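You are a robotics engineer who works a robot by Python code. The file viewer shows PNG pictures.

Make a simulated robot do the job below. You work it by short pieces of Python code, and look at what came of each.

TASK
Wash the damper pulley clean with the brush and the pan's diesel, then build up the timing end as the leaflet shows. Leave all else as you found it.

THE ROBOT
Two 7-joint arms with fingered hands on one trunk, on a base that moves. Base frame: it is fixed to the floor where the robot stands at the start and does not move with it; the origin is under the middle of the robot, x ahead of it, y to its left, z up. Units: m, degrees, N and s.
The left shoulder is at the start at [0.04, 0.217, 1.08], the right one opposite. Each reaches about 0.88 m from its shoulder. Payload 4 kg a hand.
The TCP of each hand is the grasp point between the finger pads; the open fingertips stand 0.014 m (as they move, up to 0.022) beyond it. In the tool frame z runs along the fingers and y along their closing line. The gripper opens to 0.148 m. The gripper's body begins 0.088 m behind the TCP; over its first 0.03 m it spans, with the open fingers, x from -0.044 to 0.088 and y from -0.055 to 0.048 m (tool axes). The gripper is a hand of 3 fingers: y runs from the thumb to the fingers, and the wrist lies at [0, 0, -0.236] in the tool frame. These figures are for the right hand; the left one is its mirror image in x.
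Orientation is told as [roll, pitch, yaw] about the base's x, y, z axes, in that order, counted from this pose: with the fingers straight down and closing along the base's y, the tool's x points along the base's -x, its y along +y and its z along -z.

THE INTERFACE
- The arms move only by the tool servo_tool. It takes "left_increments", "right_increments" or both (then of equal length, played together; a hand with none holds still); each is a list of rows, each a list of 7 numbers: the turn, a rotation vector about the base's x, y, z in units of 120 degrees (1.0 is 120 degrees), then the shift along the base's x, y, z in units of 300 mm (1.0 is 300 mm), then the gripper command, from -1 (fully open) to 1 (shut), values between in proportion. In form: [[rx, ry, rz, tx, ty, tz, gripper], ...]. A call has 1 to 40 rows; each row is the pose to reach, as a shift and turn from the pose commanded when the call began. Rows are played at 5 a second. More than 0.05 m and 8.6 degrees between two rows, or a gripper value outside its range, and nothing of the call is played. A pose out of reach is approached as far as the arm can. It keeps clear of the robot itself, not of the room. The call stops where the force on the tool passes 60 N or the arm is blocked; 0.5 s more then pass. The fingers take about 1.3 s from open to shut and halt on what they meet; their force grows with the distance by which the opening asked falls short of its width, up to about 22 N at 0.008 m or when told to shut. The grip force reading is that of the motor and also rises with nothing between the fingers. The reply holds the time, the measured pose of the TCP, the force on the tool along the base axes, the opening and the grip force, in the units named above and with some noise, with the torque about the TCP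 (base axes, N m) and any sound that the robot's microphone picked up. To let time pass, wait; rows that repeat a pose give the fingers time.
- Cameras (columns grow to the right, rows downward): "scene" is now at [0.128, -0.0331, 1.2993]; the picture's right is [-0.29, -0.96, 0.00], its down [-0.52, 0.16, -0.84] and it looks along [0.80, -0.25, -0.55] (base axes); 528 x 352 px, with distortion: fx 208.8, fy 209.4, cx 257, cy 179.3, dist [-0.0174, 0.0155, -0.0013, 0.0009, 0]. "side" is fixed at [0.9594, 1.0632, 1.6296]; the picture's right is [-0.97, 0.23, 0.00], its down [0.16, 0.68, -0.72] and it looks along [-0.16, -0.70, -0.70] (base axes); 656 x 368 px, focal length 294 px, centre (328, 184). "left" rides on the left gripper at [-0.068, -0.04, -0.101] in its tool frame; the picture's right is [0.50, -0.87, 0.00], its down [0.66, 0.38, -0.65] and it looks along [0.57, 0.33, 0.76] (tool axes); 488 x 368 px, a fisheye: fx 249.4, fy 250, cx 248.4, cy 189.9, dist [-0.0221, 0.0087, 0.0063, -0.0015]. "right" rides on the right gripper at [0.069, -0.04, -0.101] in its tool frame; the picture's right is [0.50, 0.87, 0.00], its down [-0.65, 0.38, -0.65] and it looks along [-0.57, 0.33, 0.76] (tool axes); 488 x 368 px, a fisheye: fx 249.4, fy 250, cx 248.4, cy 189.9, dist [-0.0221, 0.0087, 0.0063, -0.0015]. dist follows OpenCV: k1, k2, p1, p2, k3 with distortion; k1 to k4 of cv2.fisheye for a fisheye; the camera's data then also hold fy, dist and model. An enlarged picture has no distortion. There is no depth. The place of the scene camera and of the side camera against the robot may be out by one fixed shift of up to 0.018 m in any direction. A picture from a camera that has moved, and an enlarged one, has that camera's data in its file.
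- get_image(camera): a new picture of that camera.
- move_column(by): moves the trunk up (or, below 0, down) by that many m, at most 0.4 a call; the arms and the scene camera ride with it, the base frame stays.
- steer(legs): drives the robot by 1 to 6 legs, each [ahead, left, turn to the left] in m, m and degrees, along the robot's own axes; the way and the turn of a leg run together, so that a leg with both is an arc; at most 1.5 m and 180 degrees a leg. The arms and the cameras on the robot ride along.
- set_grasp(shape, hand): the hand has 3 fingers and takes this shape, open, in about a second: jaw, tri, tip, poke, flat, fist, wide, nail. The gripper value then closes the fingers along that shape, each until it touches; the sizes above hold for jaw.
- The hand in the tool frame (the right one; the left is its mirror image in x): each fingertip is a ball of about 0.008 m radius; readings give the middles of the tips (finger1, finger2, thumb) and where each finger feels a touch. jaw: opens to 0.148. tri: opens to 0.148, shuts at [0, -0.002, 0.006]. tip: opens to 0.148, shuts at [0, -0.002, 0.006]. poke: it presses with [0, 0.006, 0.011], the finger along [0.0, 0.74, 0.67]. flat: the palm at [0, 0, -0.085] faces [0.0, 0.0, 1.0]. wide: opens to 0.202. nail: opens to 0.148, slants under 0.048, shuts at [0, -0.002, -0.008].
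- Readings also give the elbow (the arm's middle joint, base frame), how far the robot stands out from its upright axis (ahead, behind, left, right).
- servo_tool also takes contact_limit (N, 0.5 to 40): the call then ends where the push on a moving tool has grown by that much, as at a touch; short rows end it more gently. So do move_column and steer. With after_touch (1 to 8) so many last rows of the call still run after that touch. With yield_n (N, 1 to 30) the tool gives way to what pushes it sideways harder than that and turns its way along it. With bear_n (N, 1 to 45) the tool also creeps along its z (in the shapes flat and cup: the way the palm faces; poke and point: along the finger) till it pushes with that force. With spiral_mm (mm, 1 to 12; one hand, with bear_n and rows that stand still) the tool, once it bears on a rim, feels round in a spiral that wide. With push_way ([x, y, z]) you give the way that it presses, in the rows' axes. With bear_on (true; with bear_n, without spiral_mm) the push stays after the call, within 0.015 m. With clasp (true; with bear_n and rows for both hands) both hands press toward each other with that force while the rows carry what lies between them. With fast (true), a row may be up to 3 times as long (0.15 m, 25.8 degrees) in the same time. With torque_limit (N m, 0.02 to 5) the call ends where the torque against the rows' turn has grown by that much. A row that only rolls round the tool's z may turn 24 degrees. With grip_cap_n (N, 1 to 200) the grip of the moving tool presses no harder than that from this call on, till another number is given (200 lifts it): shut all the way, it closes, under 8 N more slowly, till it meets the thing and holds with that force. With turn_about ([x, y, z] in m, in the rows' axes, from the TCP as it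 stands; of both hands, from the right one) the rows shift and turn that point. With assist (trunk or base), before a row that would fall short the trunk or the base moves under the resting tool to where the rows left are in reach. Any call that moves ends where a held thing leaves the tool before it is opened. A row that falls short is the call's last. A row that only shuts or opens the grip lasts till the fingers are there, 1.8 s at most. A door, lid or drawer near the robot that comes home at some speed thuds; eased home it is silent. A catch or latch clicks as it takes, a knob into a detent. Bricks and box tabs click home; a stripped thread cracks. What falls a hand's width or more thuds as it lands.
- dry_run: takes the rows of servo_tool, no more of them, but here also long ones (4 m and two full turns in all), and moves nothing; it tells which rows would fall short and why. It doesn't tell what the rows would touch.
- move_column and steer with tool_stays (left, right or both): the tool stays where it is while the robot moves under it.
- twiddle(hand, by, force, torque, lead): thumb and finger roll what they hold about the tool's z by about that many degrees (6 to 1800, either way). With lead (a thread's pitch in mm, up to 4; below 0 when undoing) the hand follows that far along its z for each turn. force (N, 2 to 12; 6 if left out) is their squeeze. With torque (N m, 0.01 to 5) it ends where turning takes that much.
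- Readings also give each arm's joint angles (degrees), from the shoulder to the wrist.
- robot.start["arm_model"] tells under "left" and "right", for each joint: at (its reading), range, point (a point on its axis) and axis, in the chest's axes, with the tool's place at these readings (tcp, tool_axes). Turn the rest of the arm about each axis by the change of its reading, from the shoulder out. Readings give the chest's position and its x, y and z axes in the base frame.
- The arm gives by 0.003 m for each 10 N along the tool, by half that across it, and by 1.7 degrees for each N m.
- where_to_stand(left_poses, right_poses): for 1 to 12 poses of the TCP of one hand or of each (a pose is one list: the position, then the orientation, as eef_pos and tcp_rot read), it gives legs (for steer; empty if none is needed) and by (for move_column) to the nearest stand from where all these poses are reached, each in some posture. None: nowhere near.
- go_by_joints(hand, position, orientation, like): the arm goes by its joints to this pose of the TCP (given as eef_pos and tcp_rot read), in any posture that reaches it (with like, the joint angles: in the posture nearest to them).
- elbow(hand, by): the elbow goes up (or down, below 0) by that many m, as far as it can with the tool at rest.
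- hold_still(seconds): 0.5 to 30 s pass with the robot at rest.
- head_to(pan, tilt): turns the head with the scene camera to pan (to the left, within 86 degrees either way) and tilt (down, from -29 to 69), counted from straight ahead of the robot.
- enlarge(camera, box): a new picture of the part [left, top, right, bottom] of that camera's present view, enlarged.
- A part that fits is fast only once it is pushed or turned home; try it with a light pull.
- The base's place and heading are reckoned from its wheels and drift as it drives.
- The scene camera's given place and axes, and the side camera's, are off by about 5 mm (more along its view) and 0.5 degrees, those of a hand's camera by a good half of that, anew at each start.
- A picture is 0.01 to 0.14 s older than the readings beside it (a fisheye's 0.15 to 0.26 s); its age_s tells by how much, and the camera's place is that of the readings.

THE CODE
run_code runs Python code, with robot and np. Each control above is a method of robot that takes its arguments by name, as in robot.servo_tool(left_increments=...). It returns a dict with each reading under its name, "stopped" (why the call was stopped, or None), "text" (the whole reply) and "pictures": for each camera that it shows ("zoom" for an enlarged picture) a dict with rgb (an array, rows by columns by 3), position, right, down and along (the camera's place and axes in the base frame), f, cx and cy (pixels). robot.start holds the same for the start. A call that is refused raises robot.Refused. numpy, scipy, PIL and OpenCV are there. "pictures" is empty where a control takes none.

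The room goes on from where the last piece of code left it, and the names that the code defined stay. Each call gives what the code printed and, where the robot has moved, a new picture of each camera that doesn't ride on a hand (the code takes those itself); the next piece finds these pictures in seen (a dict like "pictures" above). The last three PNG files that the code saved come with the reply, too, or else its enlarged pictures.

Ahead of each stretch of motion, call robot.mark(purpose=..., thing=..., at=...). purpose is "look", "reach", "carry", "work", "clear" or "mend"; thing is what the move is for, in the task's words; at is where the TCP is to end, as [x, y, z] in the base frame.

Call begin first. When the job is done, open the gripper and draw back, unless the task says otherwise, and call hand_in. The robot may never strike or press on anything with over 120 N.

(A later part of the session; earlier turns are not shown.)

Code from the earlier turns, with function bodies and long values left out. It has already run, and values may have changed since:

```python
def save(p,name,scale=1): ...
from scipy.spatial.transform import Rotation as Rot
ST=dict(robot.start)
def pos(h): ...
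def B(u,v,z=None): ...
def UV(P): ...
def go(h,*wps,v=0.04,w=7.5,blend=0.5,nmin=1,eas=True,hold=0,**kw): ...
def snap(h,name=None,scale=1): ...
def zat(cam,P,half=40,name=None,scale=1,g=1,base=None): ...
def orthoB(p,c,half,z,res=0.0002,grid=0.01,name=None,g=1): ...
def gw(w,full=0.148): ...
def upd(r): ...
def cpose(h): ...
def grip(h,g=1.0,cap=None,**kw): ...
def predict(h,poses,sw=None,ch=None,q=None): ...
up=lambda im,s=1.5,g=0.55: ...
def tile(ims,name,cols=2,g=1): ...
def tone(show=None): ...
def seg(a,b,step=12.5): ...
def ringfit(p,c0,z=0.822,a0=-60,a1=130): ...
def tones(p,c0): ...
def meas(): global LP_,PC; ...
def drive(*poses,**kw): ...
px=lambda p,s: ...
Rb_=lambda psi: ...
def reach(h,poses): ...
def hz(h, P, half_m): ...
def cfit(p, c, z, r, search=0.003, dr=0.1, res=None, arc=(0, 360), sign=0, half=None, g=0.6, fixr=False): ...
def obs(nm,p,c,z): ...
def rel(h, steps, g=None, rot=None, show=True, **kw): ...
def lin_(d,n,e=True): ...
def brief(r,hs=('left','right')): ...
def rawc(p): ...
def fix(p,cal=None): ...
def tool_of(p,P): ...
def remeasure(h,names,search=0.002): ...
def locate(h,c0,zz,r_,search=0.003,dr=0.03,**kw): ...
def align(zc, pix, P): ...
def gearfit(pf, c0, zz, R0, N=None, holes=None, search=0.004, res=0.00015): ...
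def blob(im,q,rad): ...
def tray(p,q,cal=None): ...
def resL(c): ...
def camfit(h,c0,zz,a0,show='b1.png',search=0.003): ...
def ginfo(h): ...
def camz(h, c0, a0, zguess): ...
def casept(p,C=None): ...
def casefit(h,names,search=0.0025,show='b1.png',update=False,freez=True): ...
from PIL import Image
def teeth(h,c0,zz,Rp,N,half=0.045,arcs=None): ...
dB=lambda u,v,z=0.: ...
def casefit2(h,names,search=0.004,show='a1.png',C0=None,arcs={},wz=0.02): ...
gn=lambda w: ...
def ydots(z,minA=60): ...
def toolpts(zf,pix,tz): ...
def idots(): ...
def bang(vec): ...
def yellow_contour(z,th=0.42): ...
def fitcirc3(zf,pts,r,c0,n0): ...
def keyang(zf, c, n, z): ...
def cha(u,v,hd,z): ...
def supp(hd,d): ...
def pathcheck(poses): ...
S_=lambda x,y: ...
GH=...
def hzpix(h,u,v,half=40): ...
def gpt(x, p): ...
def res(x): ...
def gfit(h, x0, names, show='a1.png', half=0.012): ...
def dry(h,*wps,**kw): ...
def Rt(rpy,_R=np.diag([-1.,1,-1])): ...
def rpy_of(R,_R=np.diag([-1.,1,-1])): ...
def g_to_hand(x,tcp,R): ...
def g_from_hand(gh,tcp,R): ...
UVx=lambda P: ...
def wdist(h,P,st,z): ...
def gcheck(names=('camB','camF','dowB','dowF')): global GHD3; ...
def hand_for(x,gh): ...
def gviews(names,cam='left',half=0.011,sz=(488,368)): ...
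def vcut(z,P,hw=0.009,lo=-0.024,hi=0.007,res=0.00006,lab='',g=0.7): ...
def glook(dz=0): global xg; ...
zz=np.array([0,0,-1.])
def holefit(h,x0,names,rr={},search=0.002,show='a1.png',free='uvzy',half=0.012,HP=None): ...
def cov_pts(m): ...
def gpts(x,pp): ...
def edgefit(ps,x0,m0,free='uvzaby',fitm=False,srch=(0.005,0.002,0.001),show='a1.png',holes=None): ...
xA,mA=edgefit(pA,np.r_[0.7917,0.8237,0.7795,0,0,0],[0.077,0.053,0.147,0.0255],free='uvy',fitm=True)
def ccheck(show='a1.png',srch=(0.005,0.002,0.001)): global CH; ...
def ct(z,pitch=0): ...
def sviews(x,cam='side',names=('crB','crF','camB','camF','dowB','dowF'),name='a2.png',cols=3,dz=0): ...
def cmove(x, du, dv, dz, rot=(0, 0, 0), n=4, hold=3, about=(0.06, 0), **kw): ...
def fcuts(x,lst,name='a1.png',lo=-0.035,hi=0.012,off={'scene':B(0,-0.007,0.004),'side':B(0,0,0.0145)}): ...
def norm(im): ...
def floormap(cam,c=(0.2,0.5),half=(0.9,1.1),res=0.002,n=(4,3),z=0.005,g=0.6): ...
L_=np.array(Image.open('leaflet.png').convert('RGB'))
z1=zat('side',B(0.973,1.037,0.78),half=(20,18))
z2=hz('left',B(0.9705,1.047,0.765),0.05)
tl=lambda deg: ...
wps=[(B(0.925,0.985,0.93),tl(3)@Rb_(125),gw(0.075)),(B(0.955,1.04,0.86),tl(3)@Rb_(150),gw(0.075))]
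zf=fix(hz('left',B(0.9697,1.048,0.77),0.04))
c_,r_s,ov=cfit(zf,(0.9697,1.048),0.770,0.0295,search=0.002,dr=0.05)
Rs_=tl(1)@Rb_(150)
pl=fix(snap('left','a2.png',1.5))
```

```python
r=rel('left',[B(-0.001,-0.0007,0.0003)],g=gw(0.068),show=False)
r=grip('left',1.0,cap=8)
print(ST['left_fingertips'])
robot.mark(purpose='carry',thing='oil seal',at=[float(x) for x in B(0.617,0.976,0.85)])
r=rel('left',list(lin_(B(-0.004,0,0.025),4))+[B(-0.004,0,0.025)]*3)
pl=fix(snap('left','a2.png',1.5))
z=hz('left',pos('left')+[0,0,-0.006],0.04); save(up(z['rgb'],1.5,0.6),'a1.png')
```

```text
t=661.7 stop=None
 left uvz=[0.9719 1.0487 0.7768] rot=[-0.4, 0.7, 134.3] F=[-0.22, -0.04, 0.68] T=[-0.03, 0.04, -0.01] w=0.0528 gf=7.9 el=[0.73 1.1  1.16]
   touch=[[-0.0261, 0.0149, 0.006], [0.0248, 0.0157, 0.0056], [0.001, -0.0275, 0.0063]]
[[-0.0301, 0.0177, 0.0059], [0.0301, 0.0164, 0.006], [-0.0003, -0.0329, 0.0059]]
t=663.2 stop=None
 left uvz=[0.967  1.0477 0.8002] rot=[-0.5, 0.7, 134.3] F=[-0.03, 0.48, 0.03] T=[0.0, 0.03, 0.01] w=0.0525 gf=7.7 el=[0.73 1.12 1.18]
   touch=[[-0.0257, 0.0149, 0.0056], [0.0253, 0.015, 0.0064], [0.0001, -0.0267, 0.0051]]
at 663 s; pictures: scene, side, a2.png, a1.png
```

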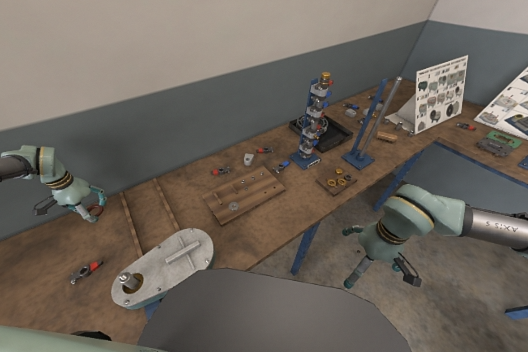

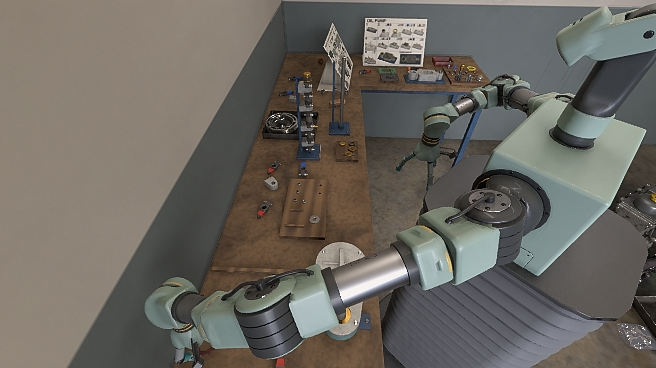

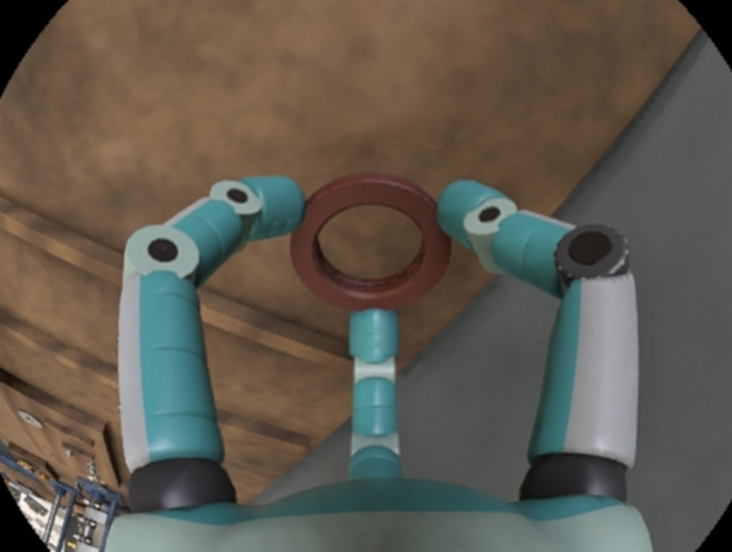

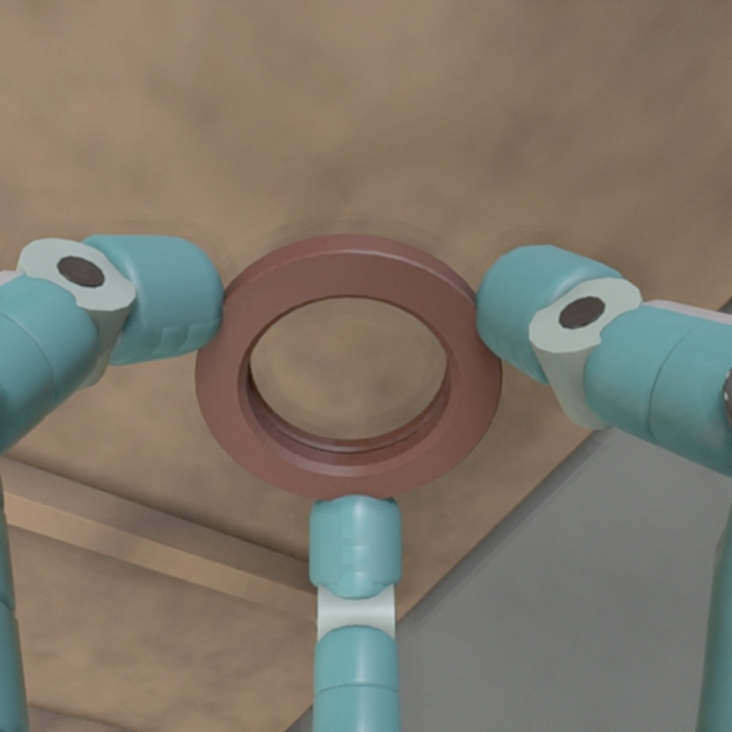

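```python
pathcheck([(0.225,0.78,0)])
ch=cha(0.225,0.78,0,1.232)
for psi in(60,180): q=predict('left',[(B(0.74,0.99,0.95),Rb_((psi+150)/2)),(B(0.617,0.976,0.94),Rb_(psi)),(B(0.617,0.976,0.85),Rb_(psi))],ch=ch)
q=predict('left',[(B(0.74,0.99,0.95),Rb_(110))])
q=predict('right',[(B(0.6,0.55,0.86),Rb_(0)),(B(0.794,0.532,0.78),Rb_(60)),(B(0.656,0.997,0.85),Rb_(60)),(B(0.56,0.79,0.85),Rb_(60))],ch=ch)
```

```text
[0.225 0.78  0.   ] gap bench 0.046 side 1.100 legs 0.176 umin 0.21
[0.74 0.99 0.95] q [ 108.   32. -129.   96.  -96.   71.   50.] err 0.000 sw 32 el [0.57 1.17 1.32] (np.float64(0.224), 'hand-bench')
[0.617 0.976 0.94 ] q [ 112.   37. -132.  125. -110.   67.   33.] err 0.000 sw 32 el [0.55 1.2  1.33] (np.float64(0.214), 'hand-bench')
[0.617 0.976 0.85 ] q [  98.   36. -133.  120. -122.   63.   39.] err 0.000 sw 32 el [0.57 1.19 1.25] (np.float64(0.124), 'hand-bench')
[0.74 0.99 0.95] q [ 108.   32. -129.   96.  -96.   71.  110.] err 0.000 sw 32 el [0.57 1.17 1.32] (np.float64(0.224), 'hand-bench')
[0.617 0.976 0.94 ] q [ 112.   37. -132.  125. -110.   67.  153.] err 0.000 sw 32 el [0.55 1.2  1.33] (np.float64(0.214), 'hand-bench')
[0.617 0.976 0.85 ] q [  98.   36. -133.  120. -122.   63.  159.] err 0.000 sw 32 el [0.57 1.19 1.25] (np.float64(0.124), 'hand-bench')
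[0.74 0.99 0.95] q [  -6.  108.  -22.  127. -109.   67.   80.] err 0.000 sw 32 el [0.66 1.21 1.34] (np.float64(0.224), 'hand-bench')
[0.6  0.55 0.86] q [  69.   52.  -92.  124. -141.   99.  134.] err 0.000 sw 2 el [0.5  0.3  1.14] (np.float64(0.134), 'hand-bench')
[0.794 0.532 0.78 ] q [  68.   32.  -91.   66. -127.   84.   42.] err 0.000 sw 2 el [0.57 0.4  1.11] (np.float64(0.054), 'hand-bench')
[0.656 0.997 0.85 ] q [  75.  -23. -100.   54. -127.   94.   81.] err 0.001 sw -2 el [0.58 0.73 1.14] (np.float64(0.124), 'hand-bench')
[0.56 0.79 0.85] q [  77.   11. -105.  116. -139.   96.  109.] err 0.000 sw 2 el [0.62 0.52 1.14] (np.float64(0.124), 'hand-bench')
at 663 s; pictures: none, as the robot has not moved
```

```python
ch=cha(0.225,0.83,4,1.232)
q=predict('right',[(B(0.6,0.6,0.86),Rb_(0)),(B(0.794,0.44,0.78),Rb_(60)),(B(0.656,0.997,0.85),Rb_(60)),(B(0.58,0.997,0.85),Rb_(60)),(B(0.56,0.79,0.85),Rb_(60))],ch=ch)
pathcheck([(0.225,0.83,4)])
r=go('left',(B(0.94,1.04,0.88),Rb_(145),1.0),(B(0.76,0.99,0.95),Rb_(105),1.0),v=0.035)
r=drive((0.225,0.83,4),tool_stays='left')
pl=fix(snap('left','a2.png',1.5))
```

```text
[0.6  0.6  0.86] q [  66.   57.  -89.  127. -143.   99.  135.] err 0.000 sw 2 el [0.5  0.34 1.14] (np.float64(0.134), 'hand-bench')
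[0.794 0.44  0.78 ] q [  62.   47.  -81.   61. -125.   84.   24.] err 0.000 sw 2 el [0.54 0.39 1.11] (np.float64(0.054), 'hand-bench')
[0.656 0.997 0.85 ] q [  78.   -9. -102.   73. -126.   92.   91.] err 0.000 sw 2 el [0.62 0.73 1.15] (np.float64(0.124), 'hand-bench')
[0.58  0.997 0.85 ] q [  78.   -9. -104.   89. -130.   93.  107.] err 0.000 sw 2 el [0.62 0.73 1.15] (np.float64(0.124), 'hand-bench')
[0.56 0.79 0.85] q [  75.   24. -104.  125. -143.   98.  108.] err 0.000 sw 2 el [0.62 0.52 1.14] (np.float64(0.124), 'hand-bench')
[0.225 0.83  4.   ] gap bench 0.041 side 1.112 legs 0.175 umin 0.21
t=665.8 stop=None
 left uvz=[0.7584 0.989  0.9514] rot=[-0.2, 0.1, 89.4] F=[0.3, 1.3, -0.2] T=[0.0, 0.02, -0.03] w=0.0527 gf=8.0 el=[0.65 1.25 1.23]
   touch=[[-0.0262, 0.0152, 0.006], [0.0254, 0.0145, 0.0066], [-0.0002, -0.0272, 0.0057]]
t=673.2 stop=None
 left uvz=[0.7586 0.989  0.9517] rot=[0.2, -0.2, 89.6] F=[-0.4, -0.4, -0.1] T=[-0.03, 0.0, 0.0] w=0.0517 gf=8.1 el=[0.58 1.2  1.24]
   touch=[[-0.0256, 0.015, 0.0054], [0.0251, 0.0135, 0.0053], [0.0007, -0.0282, 0.0056]]
 right uvz=[0.6063 0.6309 0.8591] rot=[0.0, 0.0, -15.5] F=[-0.3, 0.0, 0.1] T=[-0.01, 0.03, -0.01] w=0.147 gf=0.1 el=[0.53 0.36 1.15]
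stand uv [0.219  0.8262] hd 3.8 chest z 1.2392
at 673 s; pictures: scene, side, a2.png
```

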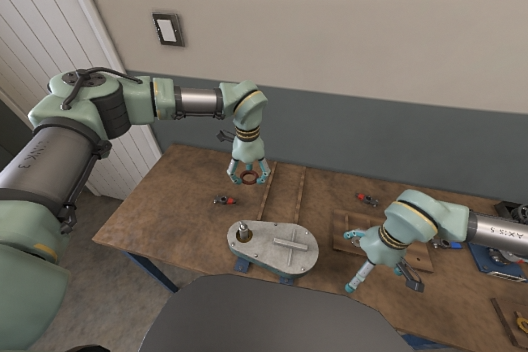

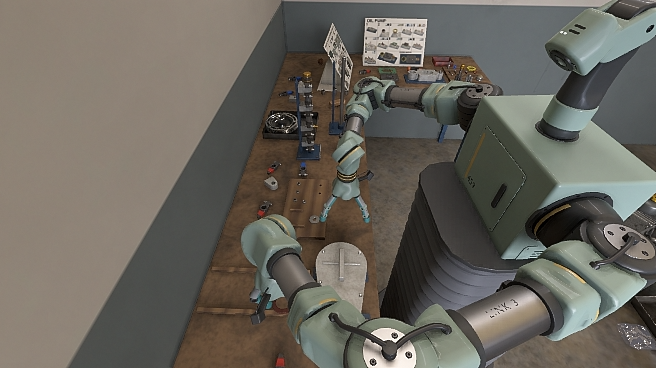

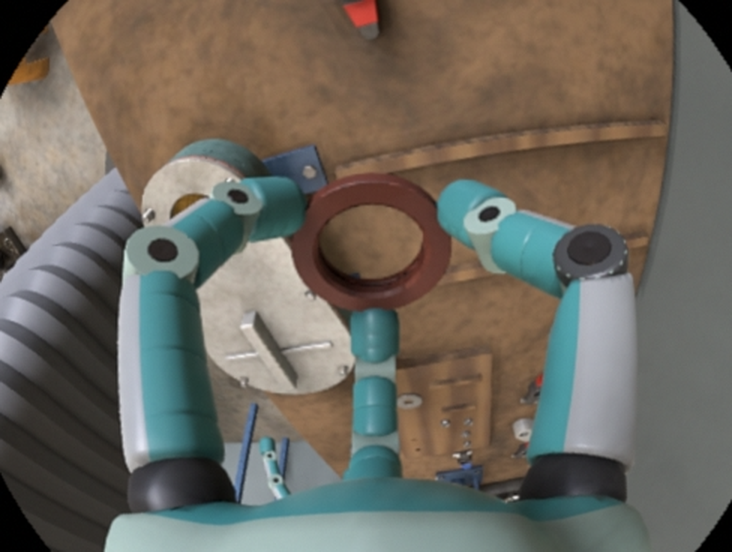

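```python
r=go('left',(B(0.617,0.976,0.935),Rb_(60),1.0),v=0.035,hold=3)
pl=fix(snap('left','a2.png',1.5))
orthoB(pl,(0.617,0.976),(0.07,0.07),0.8336,res=0.0002,grid=0.01,name='a1.png',g=0.8)
print(UV(pl['tcp']))
```

```text
t=676.1 stop=None
 left uvz=[0.6159 0.9777 0.9359] rot=[0.3, 0.1, 44.6] F=[-0.13, 0.13, -0.39] T=[0.01, 0.0, -0.04] w=0.0518 gf=8.6 el=[0.56 1.24 1.25]
   touch=[[-0.0263, 0.0145, 0.0064], [0.0246, 0.0154, 0.0058], [0.0004, -0.0286, 0.0059]]
[0.6158 0.9784 0.9364]
at 676 s; pictures: scene, side, a2.png, a1.png
```

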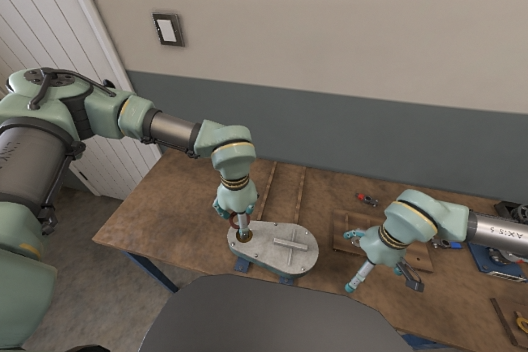

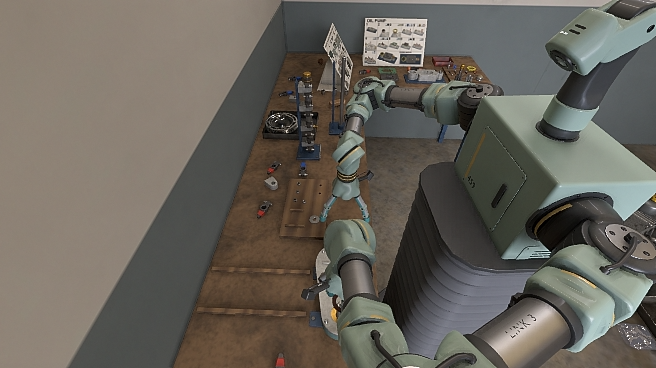

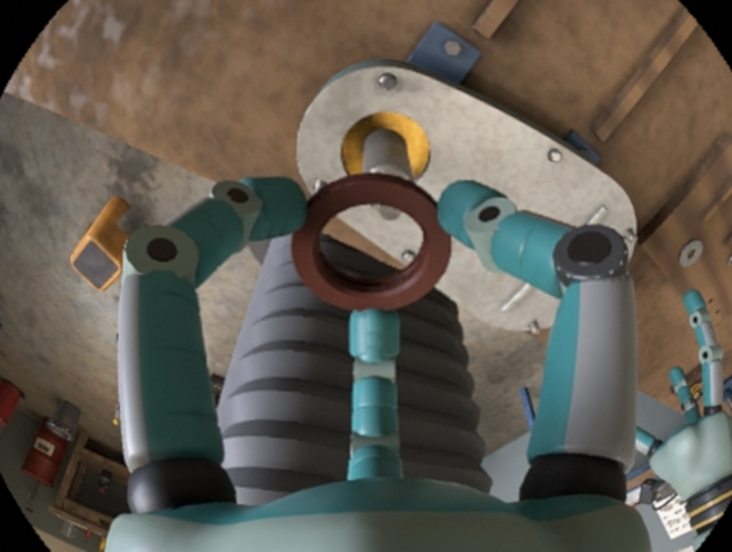

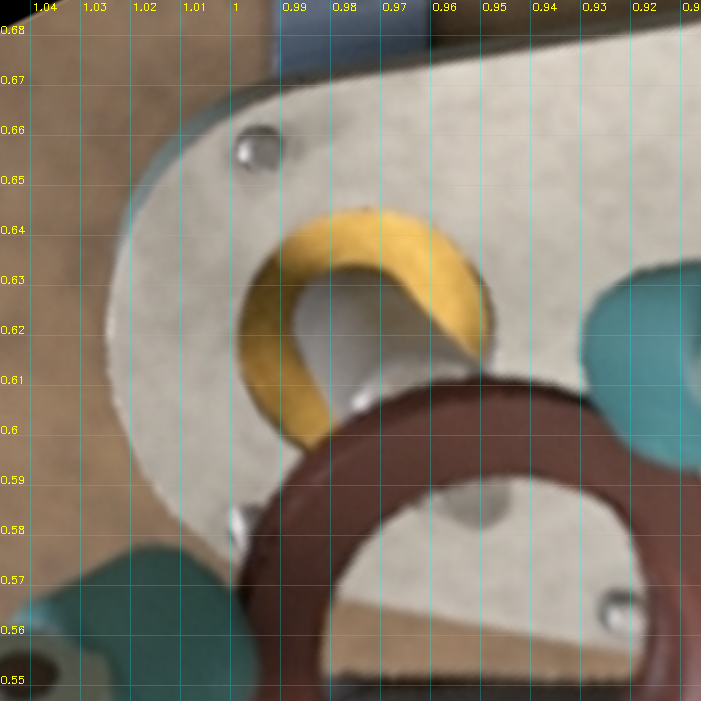

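```python
zf=fix(hz('left',B(0.6195,0.973,0.8336),0.04)); ch_,rh_,ov1=cfit(zf,(0.6195,0.973),0.8336,0.0254,search=0.002,dr=0.04,arc=(-80,130))
tc=zf['tcp']; zs_=fix(hz('left',tc+[0,0,-0.005],0.04)); ovs=[ov1]
for dz in(0.004,0.006):
    cs_,rs_,ov=cfit(zs_,UVx(tc)[:2],tc[2]-dz,0.0291,search=0.004,dr=0.04,arc=(100,320)); ovs.append(ov); print(dz,cs_-UVx(tc)[:2],rs_)
    ci_,ri_,ov=cfit(zs_,UVx(tc)[:2],tc[2]-dz,0.0205,search=0.004,dr=0.08); ovs.append(ov); print(dz,ci_-UVx(tc)[:2],ri_)
tile(ovs,'a1.png',3); print(ch_,rh_,UV(tc))
```

```text
0.004 [-0.0005  0.0013] 0.028534443352217286
0.004 [0.0004 0.0016] 0.019125620161973854
0.006 [-0.0018  0.0005] 0.02906047852488259
0.006 [-0.0009  0.0009] 0.01948657653408186
[0.6189 0.972 ] 0.0261065681143966 [0.6158 0.9784 0.9364]
at 676 s; pictures: a1.png
```

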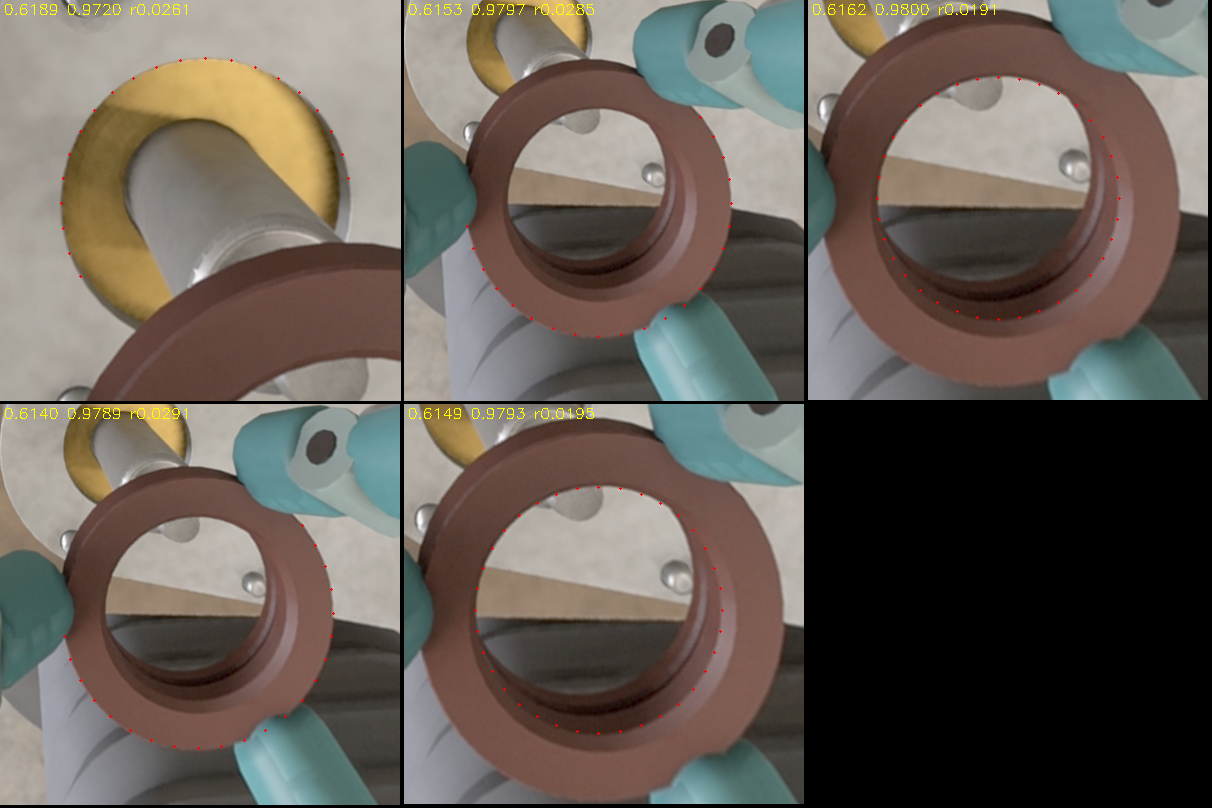

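```python
Pa,Ra=cpose('left'); d=B(0.0047,-0.0058,0)
r=go('left',(Pa+d+zz*0.02,Ra,1.0),(Pa+d+zz*0.082,Ra,1.0),v=0.02,hold=4)
pl=fix(snap('left')); print(UV(pl['tcp']))
z=hz('left',pl['tcp']+[0,0,-0.012],0.04); z2=zat('scene',B(0.619,0.972,0.84),half=(22,17)); z3=hz('right',B(0.619,0.972,0.84),0.05)
tile([up(z['rgb'],1.2,0.6),up(z2['rgb'],1.5,0.6),up(z3['rgb'],1.2,0.6)],'a1.png',2)
```

```text
t=678.2 stop=None
 left uvz=[0.6223 0.971  0.8532] rot=[-0.2, 0.2, 44.5] F=[0.11, -0.1, -0.51] T=[0.01, 0.0, -0.01] w=0.0517 gf=8.7 el=[0.57 1.22 1.19]
   touch=[[-0.0263, 0.0147, 0.0063], [0.0247, 0.014, 0.006], [-0.0001, -0.0282, 0.0064]]
[0.6223 0.9726 0.8539]
at 678 s; pictures: scene, side, a1.png
```

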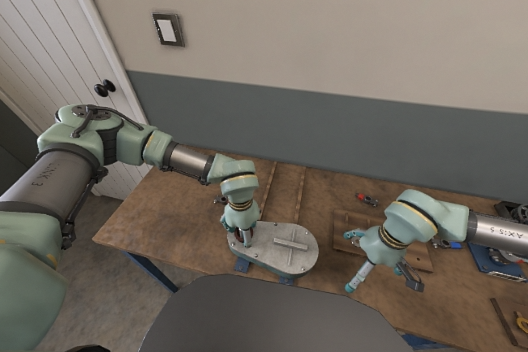

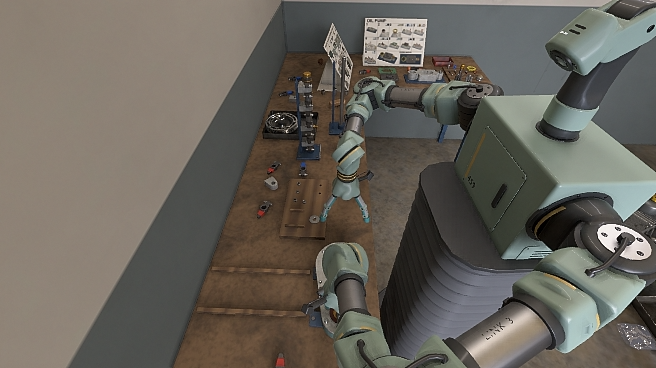

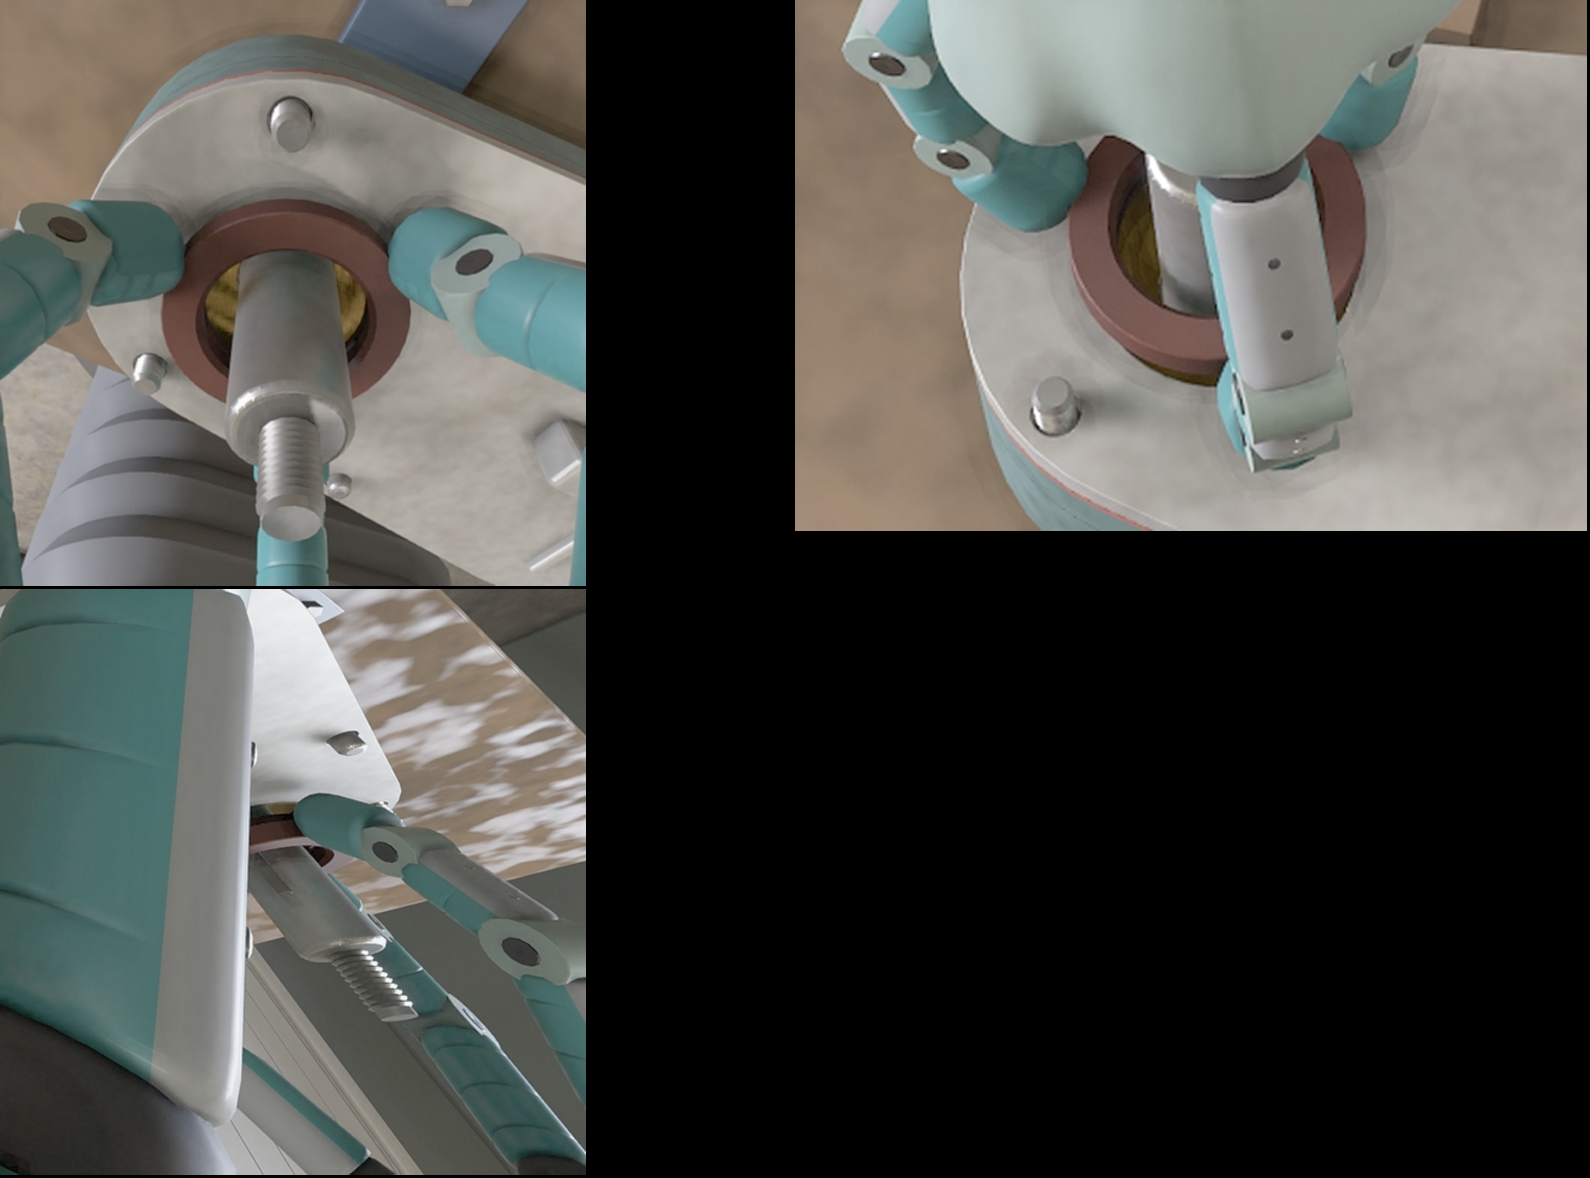

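```python
xcov=np.r_[0.6192,0.826,0.8336,0,0,np.radians(-0.3)]
x1,_=edgefit(pl,xcov,mA,free='uvzy',show='a2.png'); print('crank centre',UV(gpt(x1,(0.1463,0))))
tc=pl['tcp']; zs_=fix(hz('left',tc+[0,0,-0.008],0.035))
cs_,rs_,ov=cfit(zs_,UVx(tc)[:2]+[-0.0018,0.0005],tc[2]-0.006,0.0291,search=0.002,dr=0.03,arc=(100,320)); print('seal',cs_,rs_)
ovs=[ov]
for k in('crB','crF'):
    P=gpt(x1,GH[k]); z_=fix(hz('left',P,0.012)); c_,r_,ov=cfit(z_,UVx(P)[:2],P[2]+0.0084,0.0029,search=0.003,fixr=True); print(k,c_,UV(P)); ovs.append(ov)
tile(ovs,'a1.png',3)
```

```text
pose [0.6183 0.8268 0.8355] rot [ 0.    0.   -1.49] model [0.0769 0.052  0.1463 0.0254] n 100 mad px 0.32
crank centre [0.6221 0.973  0.8355]
seal [0.6205 0.9731] 0.02901539737166947
crB [0.6619 0.995 ] [0.6606 0.9939 0.8355]
crF [0.583  0.9945] [0.5847 0.9959 0.8355]
at 678 s; pictures: a2.png, a1.png
```

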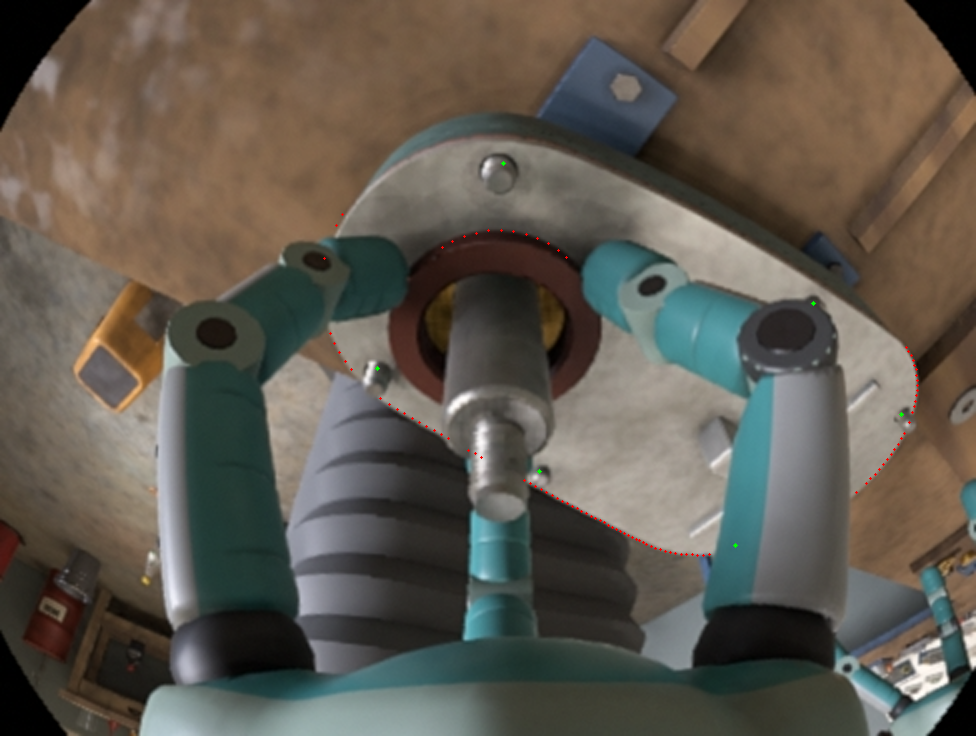

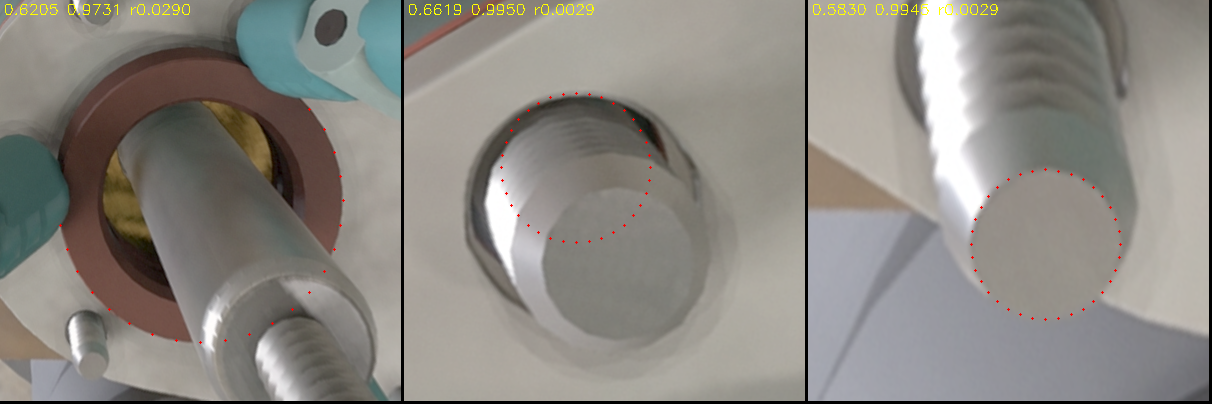

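```python
def sealcuts():
    pl=fix(snap('left')); tc=pl['tcp']; C_=tc+B(-0.0018,0.0005,-0.006)
    a=vcut(fix(hz('left',C_+[0,0,0.005],0.04)),C_,hw=0.036,lo=-0.03,hi=0.045,res=0.0001,lab='left')
    Cs=C_+B(0.004,-0.006,0.0); b=vcut(zat('scene',Cs,half=(22,17)),Cs,hw=0.04,lo=-0.04,hi=0.035,res=0.0001,lab='scene')
    tile([a,b],'a1.png',2); print(UV(tc))
sealcuts()
```

```text
[0.6223 0.9726 0.8539]
at 678 s; pictures: a1.png
```

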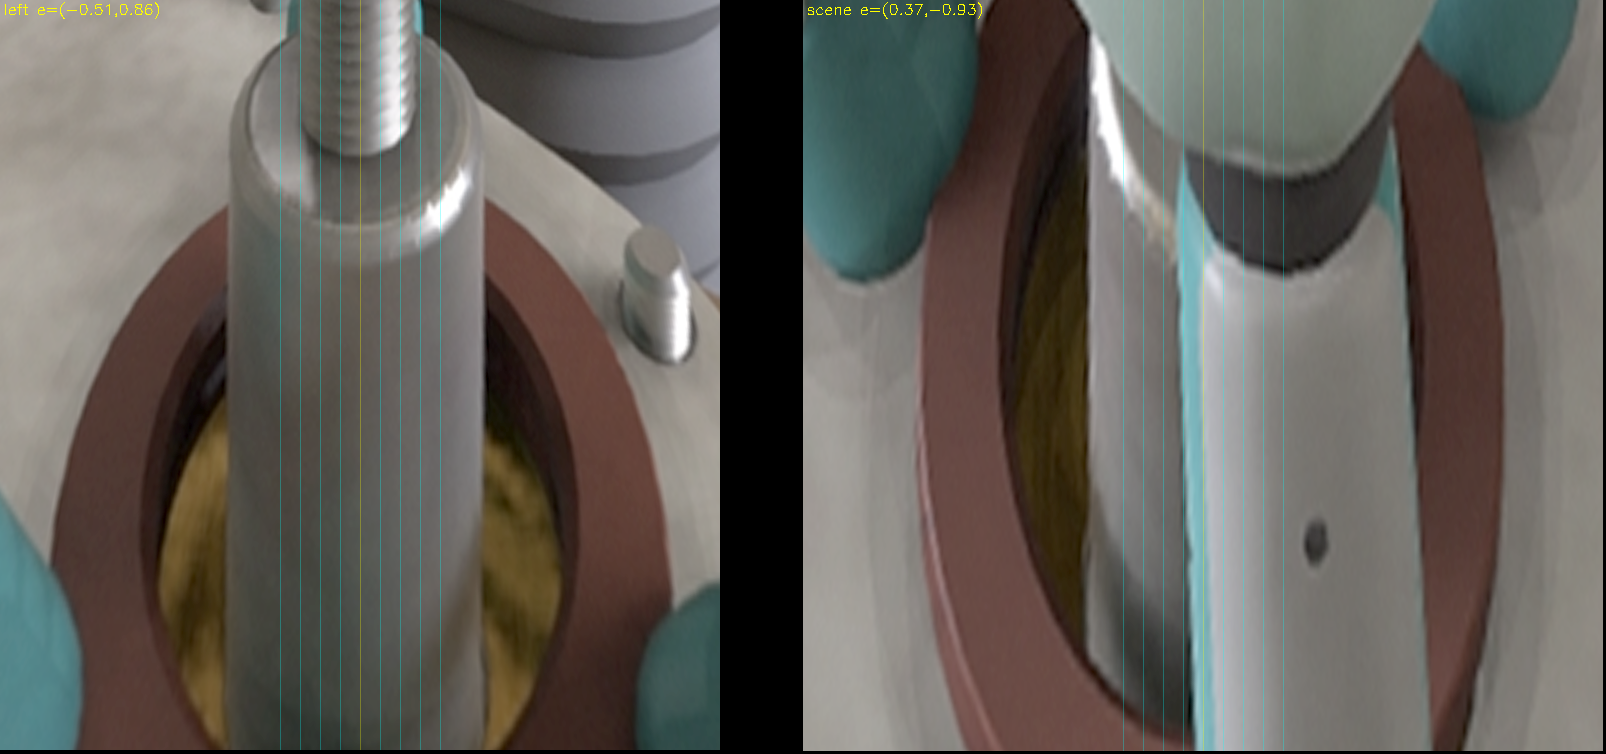

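```python
d=B(-0.00136,-0.00124,0)
r=rel('left',[d+zz*s for s in(0.001,0.002,0.003,0.004,0.005,0.006,0.007,0.008,0.009)],contact_limit=2.5)
def seallook():
    pl=fix(snap('left')); tc=pl['tcp']; print(UV(tc))
    z=hz('left',tc+[0,0,-0.012],0.04); z2=zat('scene',B(0.619,0.972,0.84),half=(22,17)); z3=hz('right',B(0.619,0.972,0.84),0.03)
    tile([up(z['rgb'],1.2,0.6),up(z2['rgb'],1.5,0.6),up(z3['rgb'],1.2,0.6)],'a1.png',2)
seallook()
```

```text
t=680.0 stop=stopped in row 6 (left hand): the force on the tool changed by as much as w
 left uvz=[0.6196 0.9707 0.8518] rot=[-0.1, 0.3, 44.5] F=[-2.3, -0.1, 2.5] T=[0.03, 0.04, 0.07] w=0.0437 gf=8.2 el=[0.57 1.23 1.19]
   touch=[[-0.0257, 0.0155, 0.0135], [0.0253, 0.0133, 0.0138], [0.0004, -0.0287, 0.0124]]
  heard: snap
[0.6192 0.972  0.8526]
at 680 s; pictures: scene, side, a1.png
```

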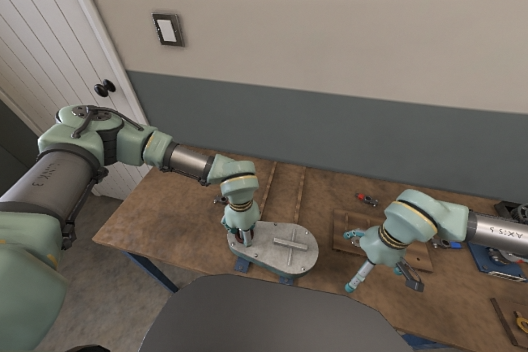

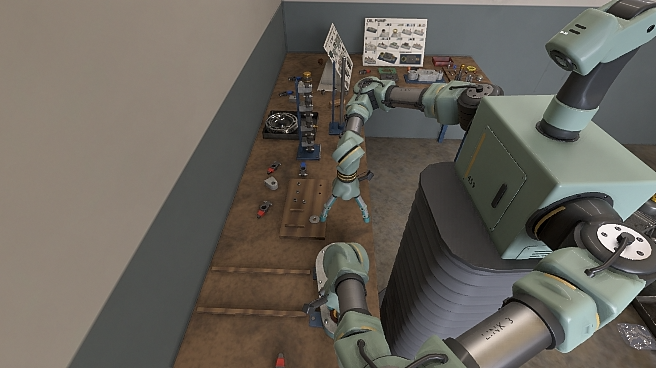

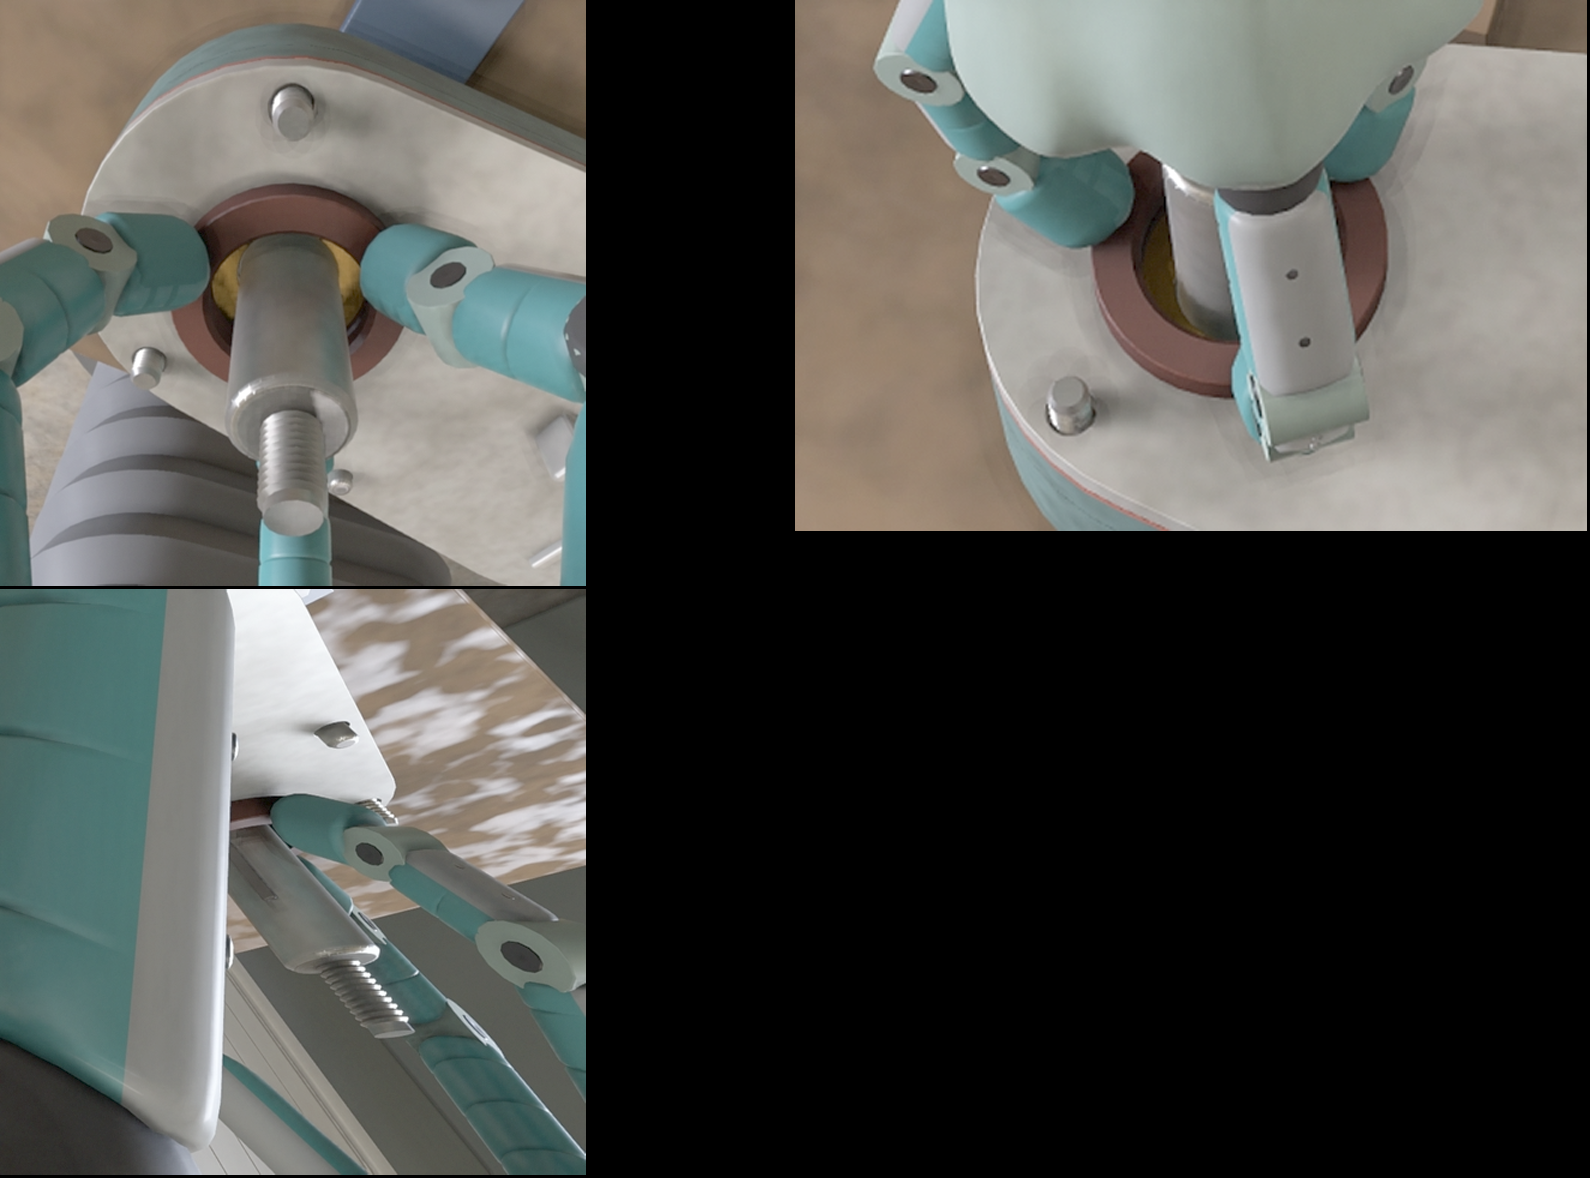

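```python
robot.mark(purpose='clear',thing='oil seal',at=[float(x) for x in B(0.60,1.20,0.95)])
Pa,Ra=cpose('left')
r=go('left',(Pa+[0,0,0.004],Ra,gw(0.06)),(Pa+[0,0,0.085],Ra,gw(0.09)),(B(0.60,1.20,0.95),Rb_(125),-1.0),v=0.04,blend=0.3,hold=1)
pr_=fix(snap('right','a2.png',1.5))
z=fix(hz('right',B(0.785,0.49,0.78),0.08)); orthoB(z,(0.775,0.49),(0.05,0.085),0.7825,res=0.0002,grid=0.01,name='a1.png',g=0.7)
z2=zat('scene',B(0.619,0.90,0.84),half=(55,36)); z3=hz('left',B(0.619,0.972,0.84),0.06); tile([up(z2['rgb'],1.2,0.7),up(z3['rgb'],1.2,0.7)],'a3.png',2)
```

```text
t=684.3 stop=None
 left uvz=[0.6007 1.2001 0.9508] rot=[0.2, -0.5, 109.7] F=[-0.2, -0.7, -0.3] T=[-0.01, 0.02, -0.01] w=0.1481 gf=0.0 el=[0.39 1.38 1.25]
at 684 s; pictures: scene, side, a2.png, a1.png, a3.png
```

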